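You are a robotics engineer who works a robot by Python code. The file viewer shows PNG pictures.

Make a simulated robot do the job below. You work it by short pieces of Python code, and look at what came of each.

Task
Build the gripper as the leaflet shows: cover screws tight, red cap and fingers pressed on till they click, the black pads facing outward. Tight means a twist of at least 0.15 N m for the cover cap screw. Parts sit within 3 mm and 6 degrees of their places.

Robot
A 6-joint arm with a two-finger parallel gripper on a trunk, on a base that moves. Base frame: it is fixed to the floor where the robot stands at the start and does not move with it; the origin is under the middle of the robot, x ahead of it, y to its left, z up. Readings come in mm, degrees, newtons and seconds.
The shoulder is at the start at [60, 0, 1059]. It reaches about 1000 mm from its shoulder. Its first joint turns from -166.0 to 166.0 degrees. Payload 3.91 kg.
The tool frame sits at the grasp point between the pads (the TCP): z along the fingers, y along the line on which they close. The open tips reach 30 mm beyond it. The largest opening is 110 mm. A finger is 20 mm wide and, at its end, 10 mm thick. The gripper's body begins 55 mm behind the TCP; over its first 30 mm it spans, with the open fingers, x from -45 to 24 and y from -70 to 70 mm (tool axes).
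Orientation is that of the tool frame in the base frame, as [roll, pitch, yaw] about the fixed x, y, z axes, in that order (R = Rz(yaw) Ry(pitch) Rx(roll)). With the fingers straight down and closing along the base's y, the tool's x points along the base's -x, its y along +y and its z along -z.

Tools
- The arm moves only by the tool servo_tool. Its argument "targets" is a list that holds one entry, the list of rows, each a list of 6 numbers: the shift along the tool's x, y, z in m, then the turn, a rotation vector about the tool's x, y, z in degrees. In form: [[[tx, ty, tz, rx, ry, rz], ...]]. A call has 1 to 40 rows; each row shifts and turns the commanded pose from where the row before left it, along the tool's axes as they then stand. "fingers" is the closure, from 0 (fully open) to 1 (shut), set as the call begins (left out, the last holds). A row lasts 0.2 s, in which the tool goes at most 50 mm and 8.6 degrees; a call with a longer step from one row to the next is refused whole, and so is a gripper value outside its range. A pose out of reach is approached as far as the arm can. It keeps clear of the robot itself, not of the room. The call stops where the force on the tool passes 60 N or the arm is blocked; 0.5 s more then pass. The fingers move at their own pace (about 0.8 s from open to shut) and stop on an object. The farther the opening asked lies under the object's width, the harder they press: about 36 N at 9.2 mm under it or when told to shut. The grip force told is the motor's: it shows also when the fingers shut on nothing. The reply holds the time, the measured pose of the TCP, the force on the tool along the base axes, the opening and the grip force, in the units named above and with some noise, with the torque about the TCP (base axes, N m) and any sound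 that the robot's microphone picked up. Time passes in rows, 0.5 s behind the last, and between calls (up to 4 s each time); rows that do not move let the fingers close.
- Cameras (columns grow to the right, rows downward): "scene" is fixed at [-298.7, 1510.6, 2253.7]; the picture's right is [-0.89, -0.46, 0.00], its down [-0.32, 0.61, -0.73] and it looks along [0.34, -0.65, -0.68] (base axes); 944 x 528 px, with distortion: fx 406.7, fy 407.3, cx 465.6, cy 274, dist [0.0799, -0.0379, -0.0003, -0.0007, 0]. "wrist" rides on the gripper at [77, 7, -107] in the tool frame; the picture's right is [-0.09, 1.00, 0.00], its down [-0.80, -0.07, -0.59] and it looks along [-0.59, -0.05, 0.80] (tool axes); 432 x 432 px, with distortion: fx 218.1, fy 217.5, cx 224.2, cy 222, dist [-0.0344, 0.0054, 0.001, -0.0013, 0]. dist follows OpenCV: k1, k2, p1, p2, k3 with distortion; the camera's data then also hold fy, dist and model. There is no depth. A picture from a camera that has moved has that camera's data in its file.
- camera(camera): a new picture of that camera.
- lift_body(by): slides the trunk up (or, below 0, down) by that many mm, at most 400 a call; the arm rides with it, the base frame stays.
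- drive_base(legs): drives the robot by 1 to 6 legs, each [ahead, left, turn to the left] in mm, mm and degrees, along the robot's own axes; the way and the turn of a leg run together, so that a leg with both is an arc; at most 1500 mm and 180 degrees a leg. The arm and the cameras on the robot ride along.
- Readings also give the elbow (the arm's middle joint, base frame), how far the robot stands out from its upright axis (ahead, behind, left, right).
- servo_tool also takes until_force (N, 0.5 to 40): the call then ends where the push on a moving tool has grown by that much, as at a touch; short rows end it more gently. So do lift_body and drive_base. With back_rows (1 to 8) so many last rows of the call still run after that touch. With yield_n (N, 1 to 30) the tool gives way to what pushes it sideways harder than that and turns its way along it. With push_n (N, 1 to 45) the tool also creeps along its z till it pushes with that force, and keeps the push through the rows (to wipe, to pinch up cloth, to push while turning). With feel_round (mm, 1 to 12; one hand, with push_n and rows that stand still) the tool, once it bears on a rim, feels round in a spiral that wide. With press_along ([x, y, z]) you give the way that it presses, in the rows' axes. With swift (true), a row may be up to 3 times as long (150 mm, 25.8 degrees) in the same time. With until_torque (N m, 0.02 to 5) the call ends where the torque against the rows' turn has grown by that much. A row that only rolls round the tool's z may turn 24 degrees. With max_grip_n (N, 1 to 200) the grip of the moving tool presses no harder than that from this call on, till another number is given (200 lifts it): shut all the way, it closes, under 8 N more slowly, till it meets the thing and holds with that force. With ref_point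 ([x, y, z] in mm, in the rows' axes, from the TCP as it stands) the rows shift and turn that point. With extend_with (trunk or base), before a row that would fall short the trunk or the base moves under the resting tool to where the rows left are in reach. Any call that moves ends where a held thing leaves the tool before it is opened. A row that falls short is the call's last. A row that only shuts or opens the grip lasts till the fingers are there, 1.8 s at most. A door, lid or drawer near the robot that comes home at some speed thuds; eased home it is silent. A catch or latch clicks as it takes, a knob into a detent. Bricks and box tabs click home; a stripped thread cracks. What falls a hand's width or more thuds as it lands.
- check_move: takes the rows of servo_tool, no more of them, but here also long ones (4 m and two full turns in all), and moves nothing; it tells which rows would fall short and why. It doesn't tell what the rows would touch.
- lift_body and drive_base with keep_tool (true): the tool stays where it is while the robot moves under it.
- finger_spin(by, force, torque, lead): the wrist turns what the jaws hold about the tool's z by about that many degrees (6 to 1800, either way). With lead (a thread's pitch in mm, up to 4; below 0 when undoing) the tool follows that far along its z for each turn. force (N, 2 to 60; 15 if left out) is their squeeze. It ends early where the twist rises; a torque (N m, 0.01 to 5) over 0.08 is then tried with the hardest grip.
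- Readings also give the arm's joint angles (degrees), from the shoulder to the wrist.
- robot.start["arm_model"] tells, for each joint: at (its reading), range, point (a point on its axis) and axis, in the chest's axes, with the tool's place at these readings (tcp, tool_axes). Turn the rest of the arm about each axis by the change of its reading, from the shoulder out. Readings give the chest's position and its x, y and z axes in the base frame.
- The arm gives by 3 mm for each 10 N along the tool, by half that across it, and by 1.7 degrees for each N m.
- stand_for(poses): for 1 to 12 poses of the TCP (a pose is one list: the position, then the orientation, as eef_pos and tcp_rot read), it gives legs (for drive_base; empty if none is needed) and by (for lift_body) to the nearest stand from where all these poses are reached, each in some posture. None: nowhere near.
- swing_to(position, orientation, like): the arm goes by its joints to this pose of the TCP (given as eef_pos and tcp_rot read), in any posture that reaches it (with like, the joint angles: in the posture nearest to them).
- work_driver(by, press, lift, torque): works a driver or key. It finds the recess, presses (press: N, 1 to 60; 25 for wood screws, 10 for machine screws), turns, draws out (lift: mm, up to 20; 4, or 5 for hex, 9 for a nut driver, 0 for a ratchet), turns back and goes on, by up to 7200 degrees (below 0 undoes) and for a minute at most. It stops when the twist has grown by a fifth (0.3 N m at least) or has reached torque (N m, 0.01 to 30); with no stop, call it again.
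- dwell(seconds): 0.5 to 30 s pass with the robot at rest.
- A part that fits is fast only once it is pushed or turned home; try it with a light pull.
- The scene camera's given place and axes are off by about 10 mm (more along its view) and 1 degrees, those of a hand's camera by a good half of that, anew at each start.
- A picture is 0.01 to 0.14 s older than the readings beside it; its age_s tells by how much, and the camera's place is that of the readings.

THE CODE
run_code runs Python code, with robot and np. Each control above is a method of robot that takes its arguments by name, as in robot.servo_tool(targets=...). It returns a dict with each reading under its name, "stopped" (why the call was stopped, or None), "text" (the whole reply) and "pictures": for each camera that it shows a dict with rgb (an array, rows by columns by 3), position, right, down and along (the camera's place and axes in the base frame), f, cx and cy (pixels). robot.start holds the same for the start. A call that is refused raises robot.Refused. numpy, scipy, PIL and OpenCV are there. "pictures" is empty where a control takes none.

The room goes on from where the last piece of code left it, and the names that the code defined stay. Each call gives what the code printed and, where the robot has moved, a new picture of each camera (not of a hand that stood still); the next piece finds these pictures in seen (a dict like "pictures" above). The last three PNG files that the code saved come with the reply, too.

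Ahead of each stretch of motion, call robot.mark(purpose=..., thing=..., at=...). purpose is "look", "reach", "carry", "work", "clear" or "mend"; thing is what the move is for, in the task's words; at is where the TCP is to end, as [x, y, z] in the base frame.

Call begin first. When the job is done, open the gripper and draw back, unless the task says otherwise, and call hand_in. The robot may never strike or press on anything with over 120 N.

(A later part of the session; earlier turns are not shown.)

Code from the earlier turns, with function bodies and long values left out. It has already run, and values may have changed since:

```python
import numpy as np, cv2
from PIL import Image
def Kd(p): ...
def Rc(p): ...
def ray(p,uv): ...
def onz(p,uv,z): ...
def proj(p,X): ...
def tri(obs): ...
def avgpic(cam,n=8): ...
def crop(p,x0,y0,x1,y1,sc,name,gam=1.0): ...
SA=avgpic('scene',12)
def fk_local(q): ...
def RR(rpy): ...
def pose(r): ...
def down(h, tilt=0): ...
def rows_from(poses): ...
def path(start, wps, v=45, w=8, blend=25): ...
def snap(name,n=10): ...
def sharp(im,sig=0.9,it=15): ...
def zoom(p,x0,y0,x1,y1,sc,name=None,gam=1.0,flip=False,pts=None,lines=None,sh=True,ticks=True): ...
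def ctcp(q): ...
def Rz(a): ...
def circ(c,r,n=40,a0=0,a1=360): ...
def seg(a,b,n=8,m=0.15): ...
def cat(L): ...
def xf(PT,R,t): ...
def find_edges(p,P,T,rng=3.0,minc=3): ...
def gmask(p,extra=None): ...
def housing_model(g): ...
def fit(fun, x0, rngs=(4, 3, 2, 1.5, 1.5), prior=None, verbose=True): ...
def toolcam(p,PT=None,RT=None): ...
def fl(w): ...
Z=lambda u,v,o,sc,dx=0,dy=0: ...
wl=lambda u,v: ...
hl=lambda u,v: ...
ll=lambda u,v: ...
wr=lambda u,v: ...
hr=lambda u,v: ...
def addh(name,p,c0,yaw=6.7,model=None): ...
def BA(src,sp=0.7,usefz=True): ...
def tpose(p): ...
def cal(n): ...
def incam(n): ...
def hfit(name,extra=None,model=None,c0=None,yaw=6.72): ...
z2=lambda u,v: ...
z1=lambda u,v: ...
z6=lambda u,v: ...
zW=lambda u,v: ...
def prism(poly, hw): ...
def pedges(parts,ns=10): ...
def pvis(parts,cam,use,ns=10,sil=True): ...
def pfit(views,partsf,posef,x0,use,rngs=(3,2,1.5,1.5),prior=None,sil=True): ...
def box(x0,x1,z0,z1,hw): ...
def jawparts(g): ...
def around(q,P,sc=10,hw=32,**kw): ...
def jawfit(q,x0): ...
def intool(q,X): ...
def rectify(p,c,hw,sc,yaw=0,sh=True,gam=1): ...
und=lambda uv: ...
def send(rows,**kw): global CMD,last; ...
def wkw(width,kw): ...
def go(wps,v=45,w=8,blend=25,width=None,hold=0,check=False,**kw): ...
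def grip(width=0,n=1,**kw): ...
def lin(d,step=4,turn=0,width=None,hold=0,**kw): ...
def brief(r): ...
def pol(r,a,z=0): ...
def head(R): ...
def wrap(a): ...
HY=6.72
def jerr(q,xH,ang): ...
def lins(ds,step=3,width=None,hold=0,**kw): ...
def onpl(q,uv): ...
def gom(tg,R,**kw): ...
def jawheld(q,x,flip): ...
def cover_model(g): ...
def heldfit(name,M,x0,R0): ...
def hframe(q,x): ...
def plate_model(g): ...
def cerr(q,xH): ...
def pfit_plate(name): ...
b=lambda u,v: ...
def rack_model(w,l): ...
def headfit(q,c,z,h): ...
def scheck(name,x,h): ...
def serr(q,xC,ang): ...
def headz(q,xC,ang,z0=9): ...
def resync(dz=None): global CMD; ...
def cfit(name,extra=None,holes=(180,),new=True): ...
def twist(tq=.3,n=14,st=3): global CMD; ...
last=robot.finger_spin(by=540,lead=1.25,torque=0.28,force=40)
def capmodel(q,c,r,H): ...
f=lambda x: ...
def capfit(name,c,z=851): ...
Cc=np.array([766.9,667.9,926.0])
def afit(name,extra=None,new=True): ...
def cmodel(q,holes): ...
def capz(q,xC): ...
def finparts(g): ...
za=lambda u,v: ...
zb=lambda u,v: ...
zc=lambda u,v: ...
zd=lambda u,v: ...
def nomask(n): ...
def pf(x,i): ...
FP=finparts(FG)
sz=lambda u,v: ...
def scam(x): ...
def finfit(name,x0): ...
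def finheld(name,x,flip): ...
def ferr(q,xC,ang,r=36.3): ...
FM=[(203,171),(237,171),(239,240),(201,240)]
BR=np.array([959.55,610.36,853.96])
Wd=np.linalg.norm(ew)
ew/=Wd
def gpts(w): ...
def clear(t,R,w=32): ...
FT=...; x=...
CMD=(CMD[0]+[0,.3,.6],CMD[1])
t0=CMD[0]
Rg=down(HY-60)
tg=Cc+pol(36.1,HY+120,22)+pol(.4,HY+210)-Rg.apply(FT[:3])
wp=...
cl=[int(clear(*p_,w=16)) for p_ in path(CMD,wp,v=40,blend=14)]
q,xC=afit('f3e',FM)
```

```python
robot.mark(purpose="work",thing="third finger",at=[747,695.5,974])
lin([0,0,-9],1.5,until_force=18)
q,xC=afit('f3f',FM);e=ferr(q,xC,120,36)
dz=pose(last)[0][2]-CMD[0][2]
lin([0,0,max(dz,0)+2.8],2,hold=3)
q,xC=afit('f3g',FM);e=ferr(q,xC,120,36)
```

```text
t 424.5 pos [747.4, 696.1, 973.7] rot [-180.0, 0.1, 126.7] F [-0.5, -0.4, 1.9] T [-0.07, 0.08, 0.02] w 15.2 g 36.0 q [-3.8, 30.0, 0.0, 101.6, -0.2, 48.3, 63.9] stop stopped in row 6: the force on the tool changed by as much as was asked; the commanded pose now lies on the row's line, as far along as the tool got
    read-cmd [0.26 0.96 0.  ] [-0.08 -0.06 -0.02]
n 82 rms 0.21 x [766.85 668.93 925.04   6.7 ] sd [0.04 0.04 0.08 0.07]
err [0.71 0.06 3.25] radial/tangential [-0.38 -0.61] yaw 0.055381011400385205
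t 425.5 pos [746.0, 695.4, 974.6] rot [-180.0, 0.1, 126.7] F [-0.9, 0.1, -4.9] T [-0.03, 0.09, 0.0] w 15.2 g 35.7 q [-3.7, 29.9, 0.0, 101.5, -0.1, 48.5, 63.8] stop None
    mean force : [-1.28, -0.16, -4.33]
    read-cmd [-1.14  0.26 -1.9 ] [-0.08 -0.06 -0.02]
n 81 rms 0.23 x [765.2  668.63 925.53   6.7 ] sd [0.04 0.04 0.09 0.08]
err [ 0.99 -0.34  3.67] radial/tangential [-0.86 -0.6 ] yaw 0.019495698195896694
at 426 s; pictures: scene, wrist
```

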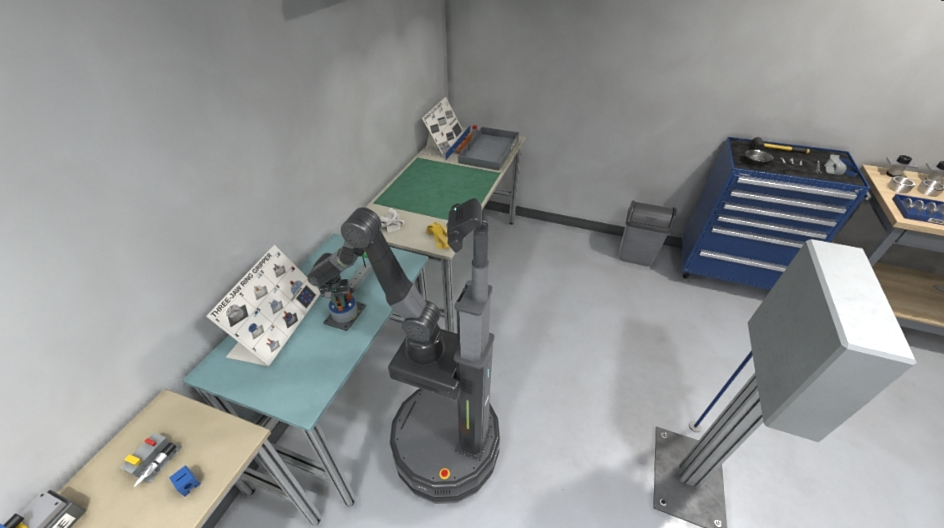

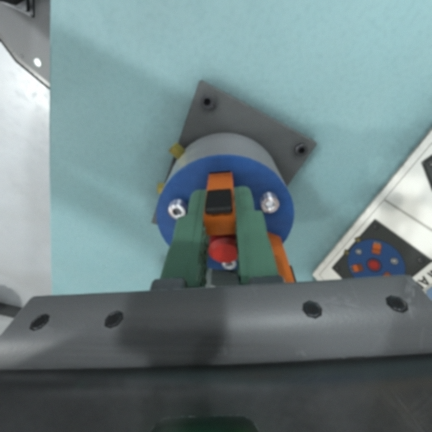

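```python
lin([-.4,.3,-2.3],3)
robot.mark(purpose="clear",thing="third finger",at=[785,665,1085])
grip(32);t0=CMD[0]
go([(t0+[0,0,62],CMD[1]),([785,665,1085],down(-20))],blend=20)
q,xC=afit('end',None)
for a in(0,120,240):
    x,F=pfit([q],lambda x:FP,lambda x,i:(Rz(x[2]),xC[:3]+Rz(xC[3]+a).apply([x[0],x[1],x[3]])),[36,0,HY+a,3],(0,1),(2.5,2,1.5),prior=lambda x:(x[3:]-3)/.5)
capz(q,xC)
for a in(-60,60,180):headz(q,xC,a)
zoom(q,160,60,290,190,8,'a.png',0.8)
S4=avgpic('scene',8);Image.fromarray(np.hstack([zoom(SA,180,225,440,435,3.5,sh=False),zoom(S4,180,225,440,435,3.5,sh=False)])).save('b.png')
```

```text
t 426.0 pos [745.5, 695.7, 974.2] rot [179.9, 0.2, 126.7] F [-1.0, -0.5, -0.9] T [-0.05, -0.01, 0.02] w 15.2 g 36.2 q [-3.8, 29.9, 0.0, 101.7, -0.1, 48.1, 63.9] stop None
    read-cmd [-1.24  0.26  0.  ] [-0.1  -0.2  -0.02]
t 426.8 pos [746.8, 695.7, 973.3] rot [179.9, 0.1, 126.7] F [-0.2, -0.5, 0.2] T [0.01, 0.02, -0.04] w 32.4 g 0.1 q [-3.9, 29.9, 0.0, 101.8, -0.1, 48.1, 64.0] stop None
    mean force : [-0.06, -0.16, -0.03]
    read-cmd [ 0.06  0.26 -0.9 ] [-0.02 -0.14 -0.02]
t 428.8 pos [784.2, 664.2, 1086.5] rot [179.9, 0.1, 159.8] F [-1.2, 0.4, -0.1] T [0.04, 0.03, 0.02] w 32.4 g 0.0 q [1.1, 24.1, 0.0, 87.7, 0.1, 68.0, 25.7] stop None
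    read-cmd [-0.8 -0.8  1.5] [ 0.06 -0.13 -0.2 ]
n 158 rms 0.20 x [766.7  668.06 926.68   6.6 ] sd [0.03 0.04 0.13 0.04]
n 89 rms 0.25 x [36.18  0.51  7.54  3.8 ] sd [0.18 0.1  0.44 0.37]
n 89 rms 0.30 x [ 35.64  -0.04 125.44   5.1 ] sd [0.06 0.08 0.37 0.43]
n 98 rms 0.30 x [ 34.38  -0.74 246.88   4.85] sd [0.11 0.13 0.47 0.4 ]
n 36 rms 0.37 x [17.24  0.59] sd [0.43 0.15]
gap,side,r [3.09 0.05 5.61]
gap,side,r [ 0.18 -0.33  6.46]
gap,side,r [-0.13  0.17  6.84]
at 429 s; pictures: scene, wrist, a.png, b.png
```

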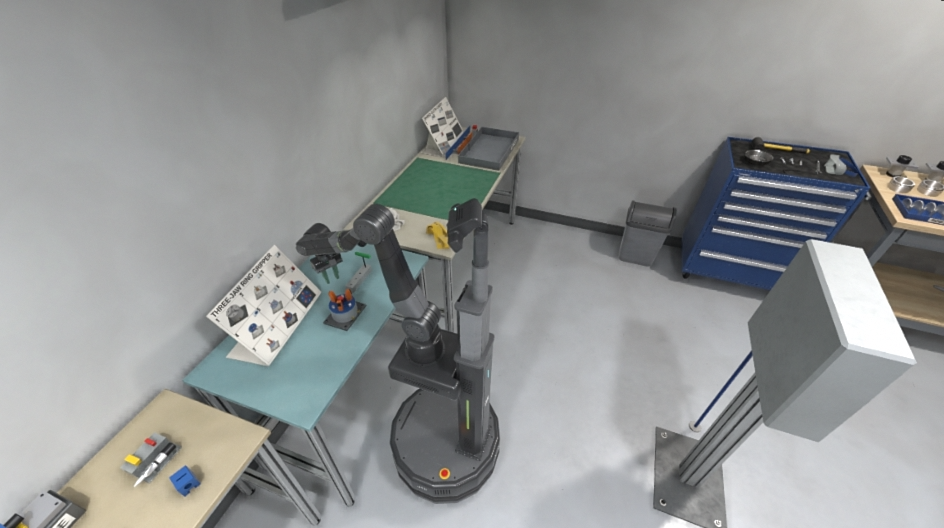

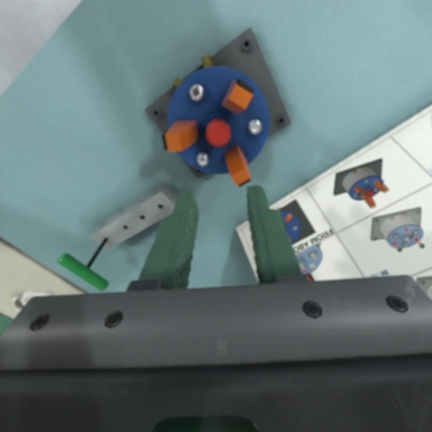

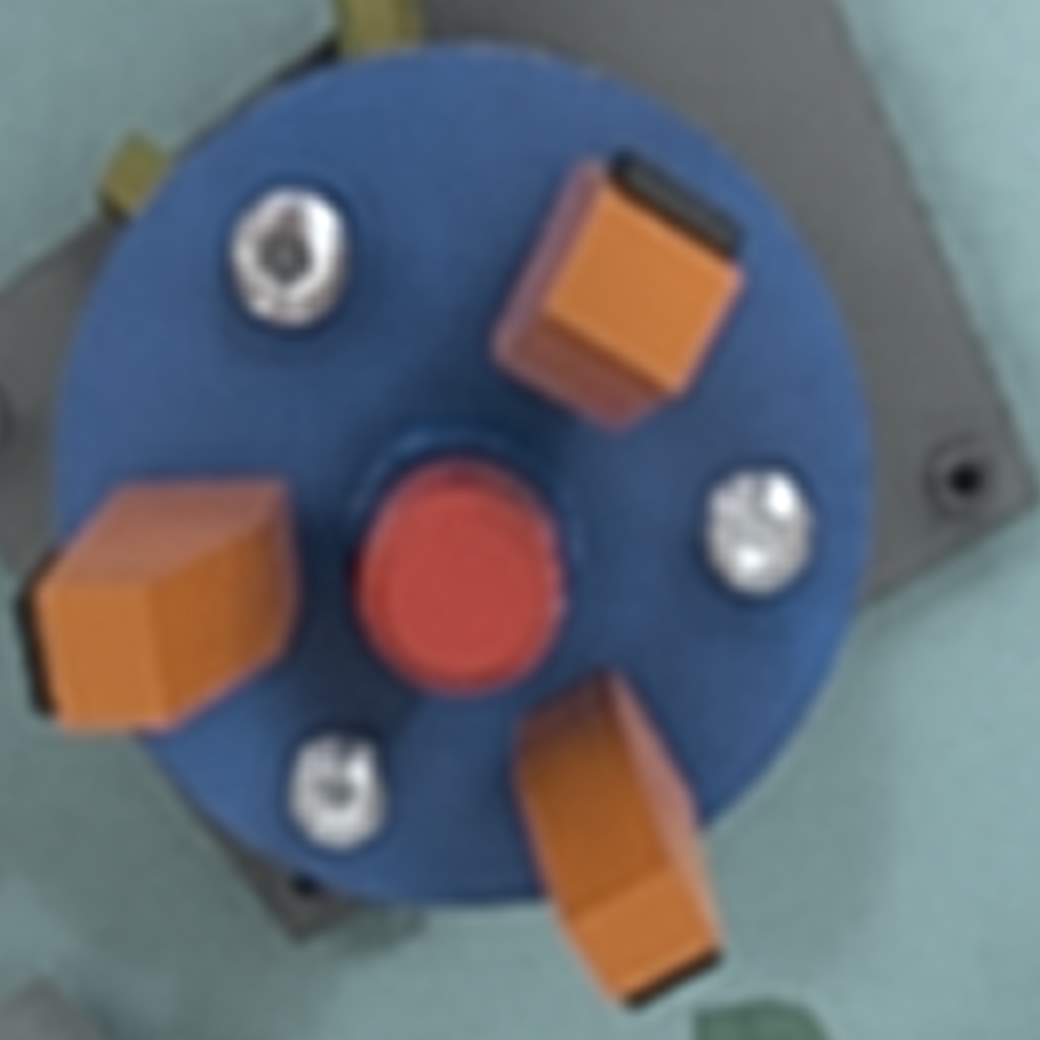

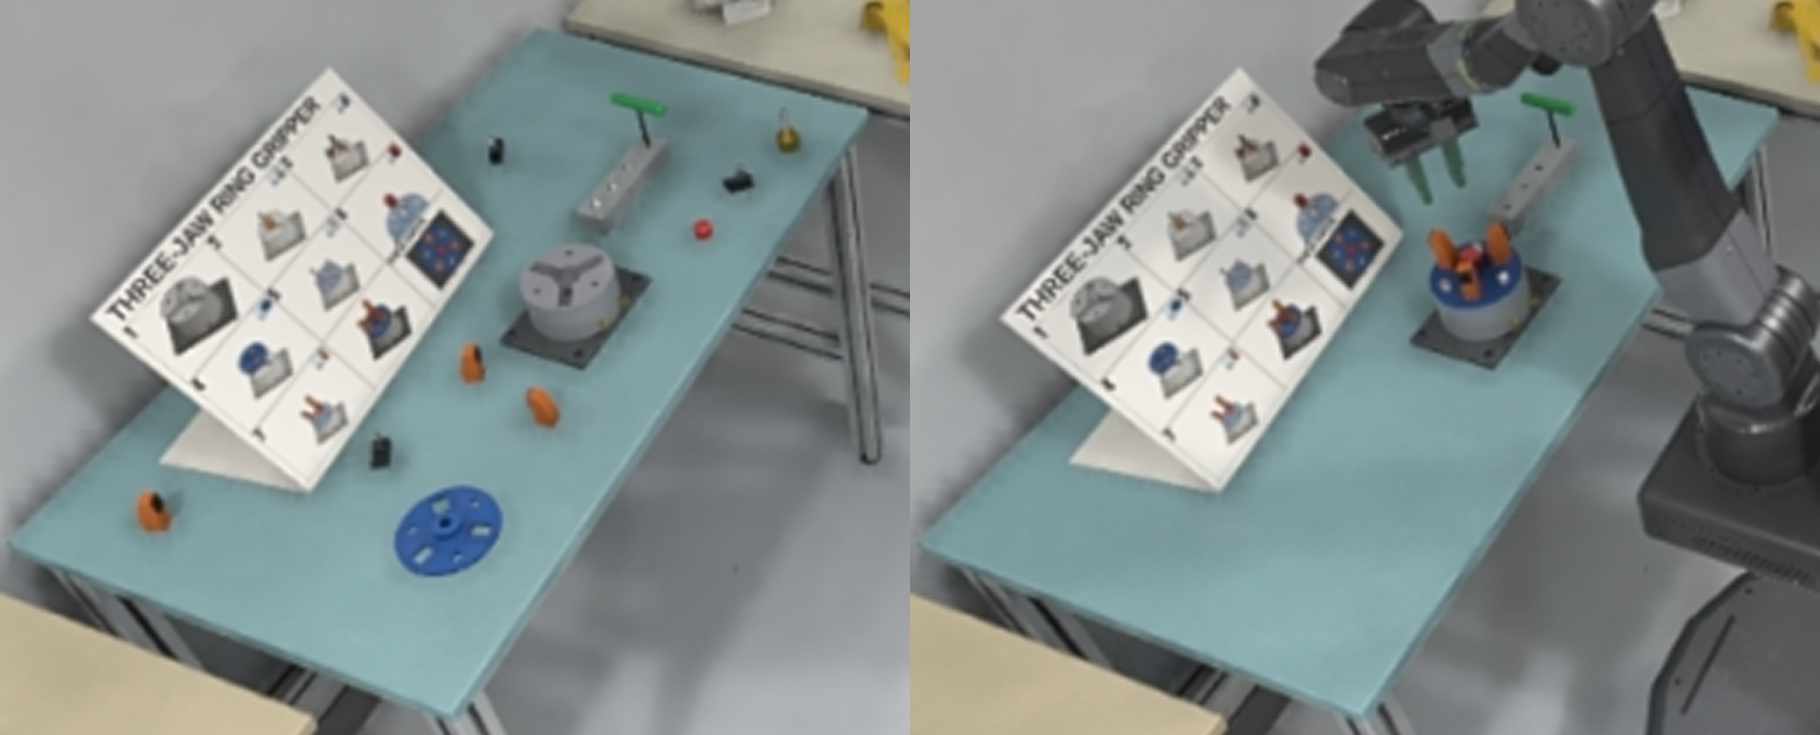

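```python
for n,As in(('f1d',(-60,180)),('f1g',(-60,180)),('f2i',(-60,60)),('s3e',(-60,)),('f3g',(60,180))):
    q_,x_=afit(n,FM if n[0]=='f' else None,False)
    for a in As: print(n,a,end=' ');headz(q_,x_,a)
q_,x_=afit('f2i',None,False);capz(q_,x_)
q_,x_=afit('f1g',FM,False);c=x_[:3]+pol(40,x_[3]-60)
zoom(q_,155,190,200,235,14,'a.png',0.8,pts=np.r_[circ(c,6.5,20)[0],circ(c+[0,0,7.7],6.5,20)[0]]);
```

```text
n 85 rms 0.16 x [767.67 667.5  926.75   6.7 ] sd [0.03 0.04 0.07 0.05]
f1d -60 gap,side,r [ 0.63 -0.19  6.71]
f1d 180 gap,side,r [ 0.44 -0.14  6.66]
n 85 rms 0.15 x [767.92 667.84 926.42   6.7 ] sd [0.02 0.03 0.05 0.05]
f1g -60 gap,side,r [0.64 0.08 6.87]
f1g 180 gap,side,r [ 0.3  -0.    6.69]
n 154 rms 0.18 x [766.67 669.13 926.19   6.73] sd [0.01 0.02 0.04 0.02]
f2i -60 gap,side,r [0.38 0.02 6.72]
f2i 60 gap,side,r [ 0.24 -0.21  6.69]
n 104 rms 0.18 x [766.55 667.67 926.31   6.7 ] sd [0.02 0.02 0.03 0.06]
s3e -60 gap,side,r [0.12 0.06 6.59]
n 81 rms 0.23 x [765.2  668.63 925.53   6.7 ] sd [0.04 0.04 0.09 0.08]
f3g 60 gap,side,r [ 1.01 -0.13  6.77]
f3g 180 gap,side,r [-0.17 -0.11  6.18]
n 154 rms 0.18 x [766.67 669.13 926.19   6.73] sd [0.01 0.02 0.04 0.02]
n 24 rms 0.31 x [14.3   0.47] sd [0.21 0.11]
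n 85 rms 0.15 x [767.92 667.84 926.42   6.7 ] sd [0.02 0.03 0.05 0.05]
at 429 s; pictures: a.png
```

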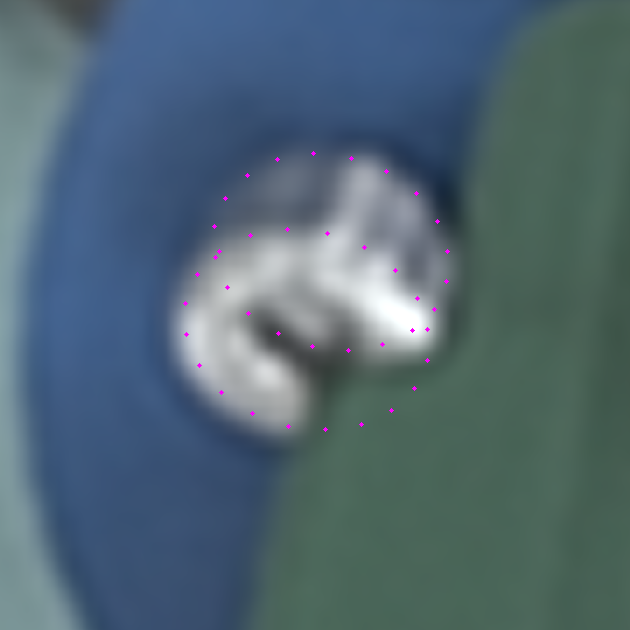

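```python
robot.mark(purpose="clear",thing="finished gripper",at=[765,665,1145])
go([([765,665,1145],down(-5))],width=110)
```

```text
t 429.7 pos [764.5, 664.8, 1145.9] rot [179.8, 0.2, 175.3] F [0.6, -0.1, 0.8] T [-0.05, 0.0, 0.0] w 110.0 g 0.0 q [0.8, 18.2, 0.0, 85.2, 0.1, 76.4, 10.6] stop None
    read-cmd [-0.5 -0.2  0.9] [ 0.18 -0.22  0.3 ]
at 430 s; pictures: scene, wrist
```

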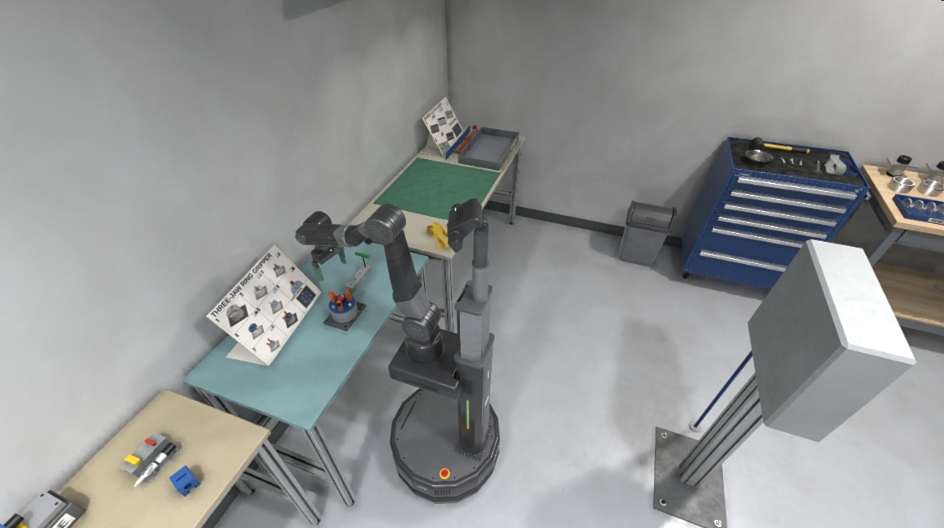

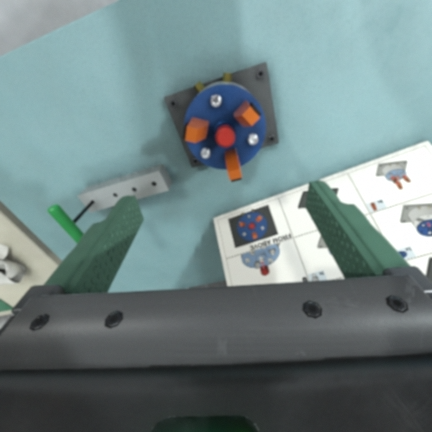

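Request:
hand_in()

```text
Handed in.
```

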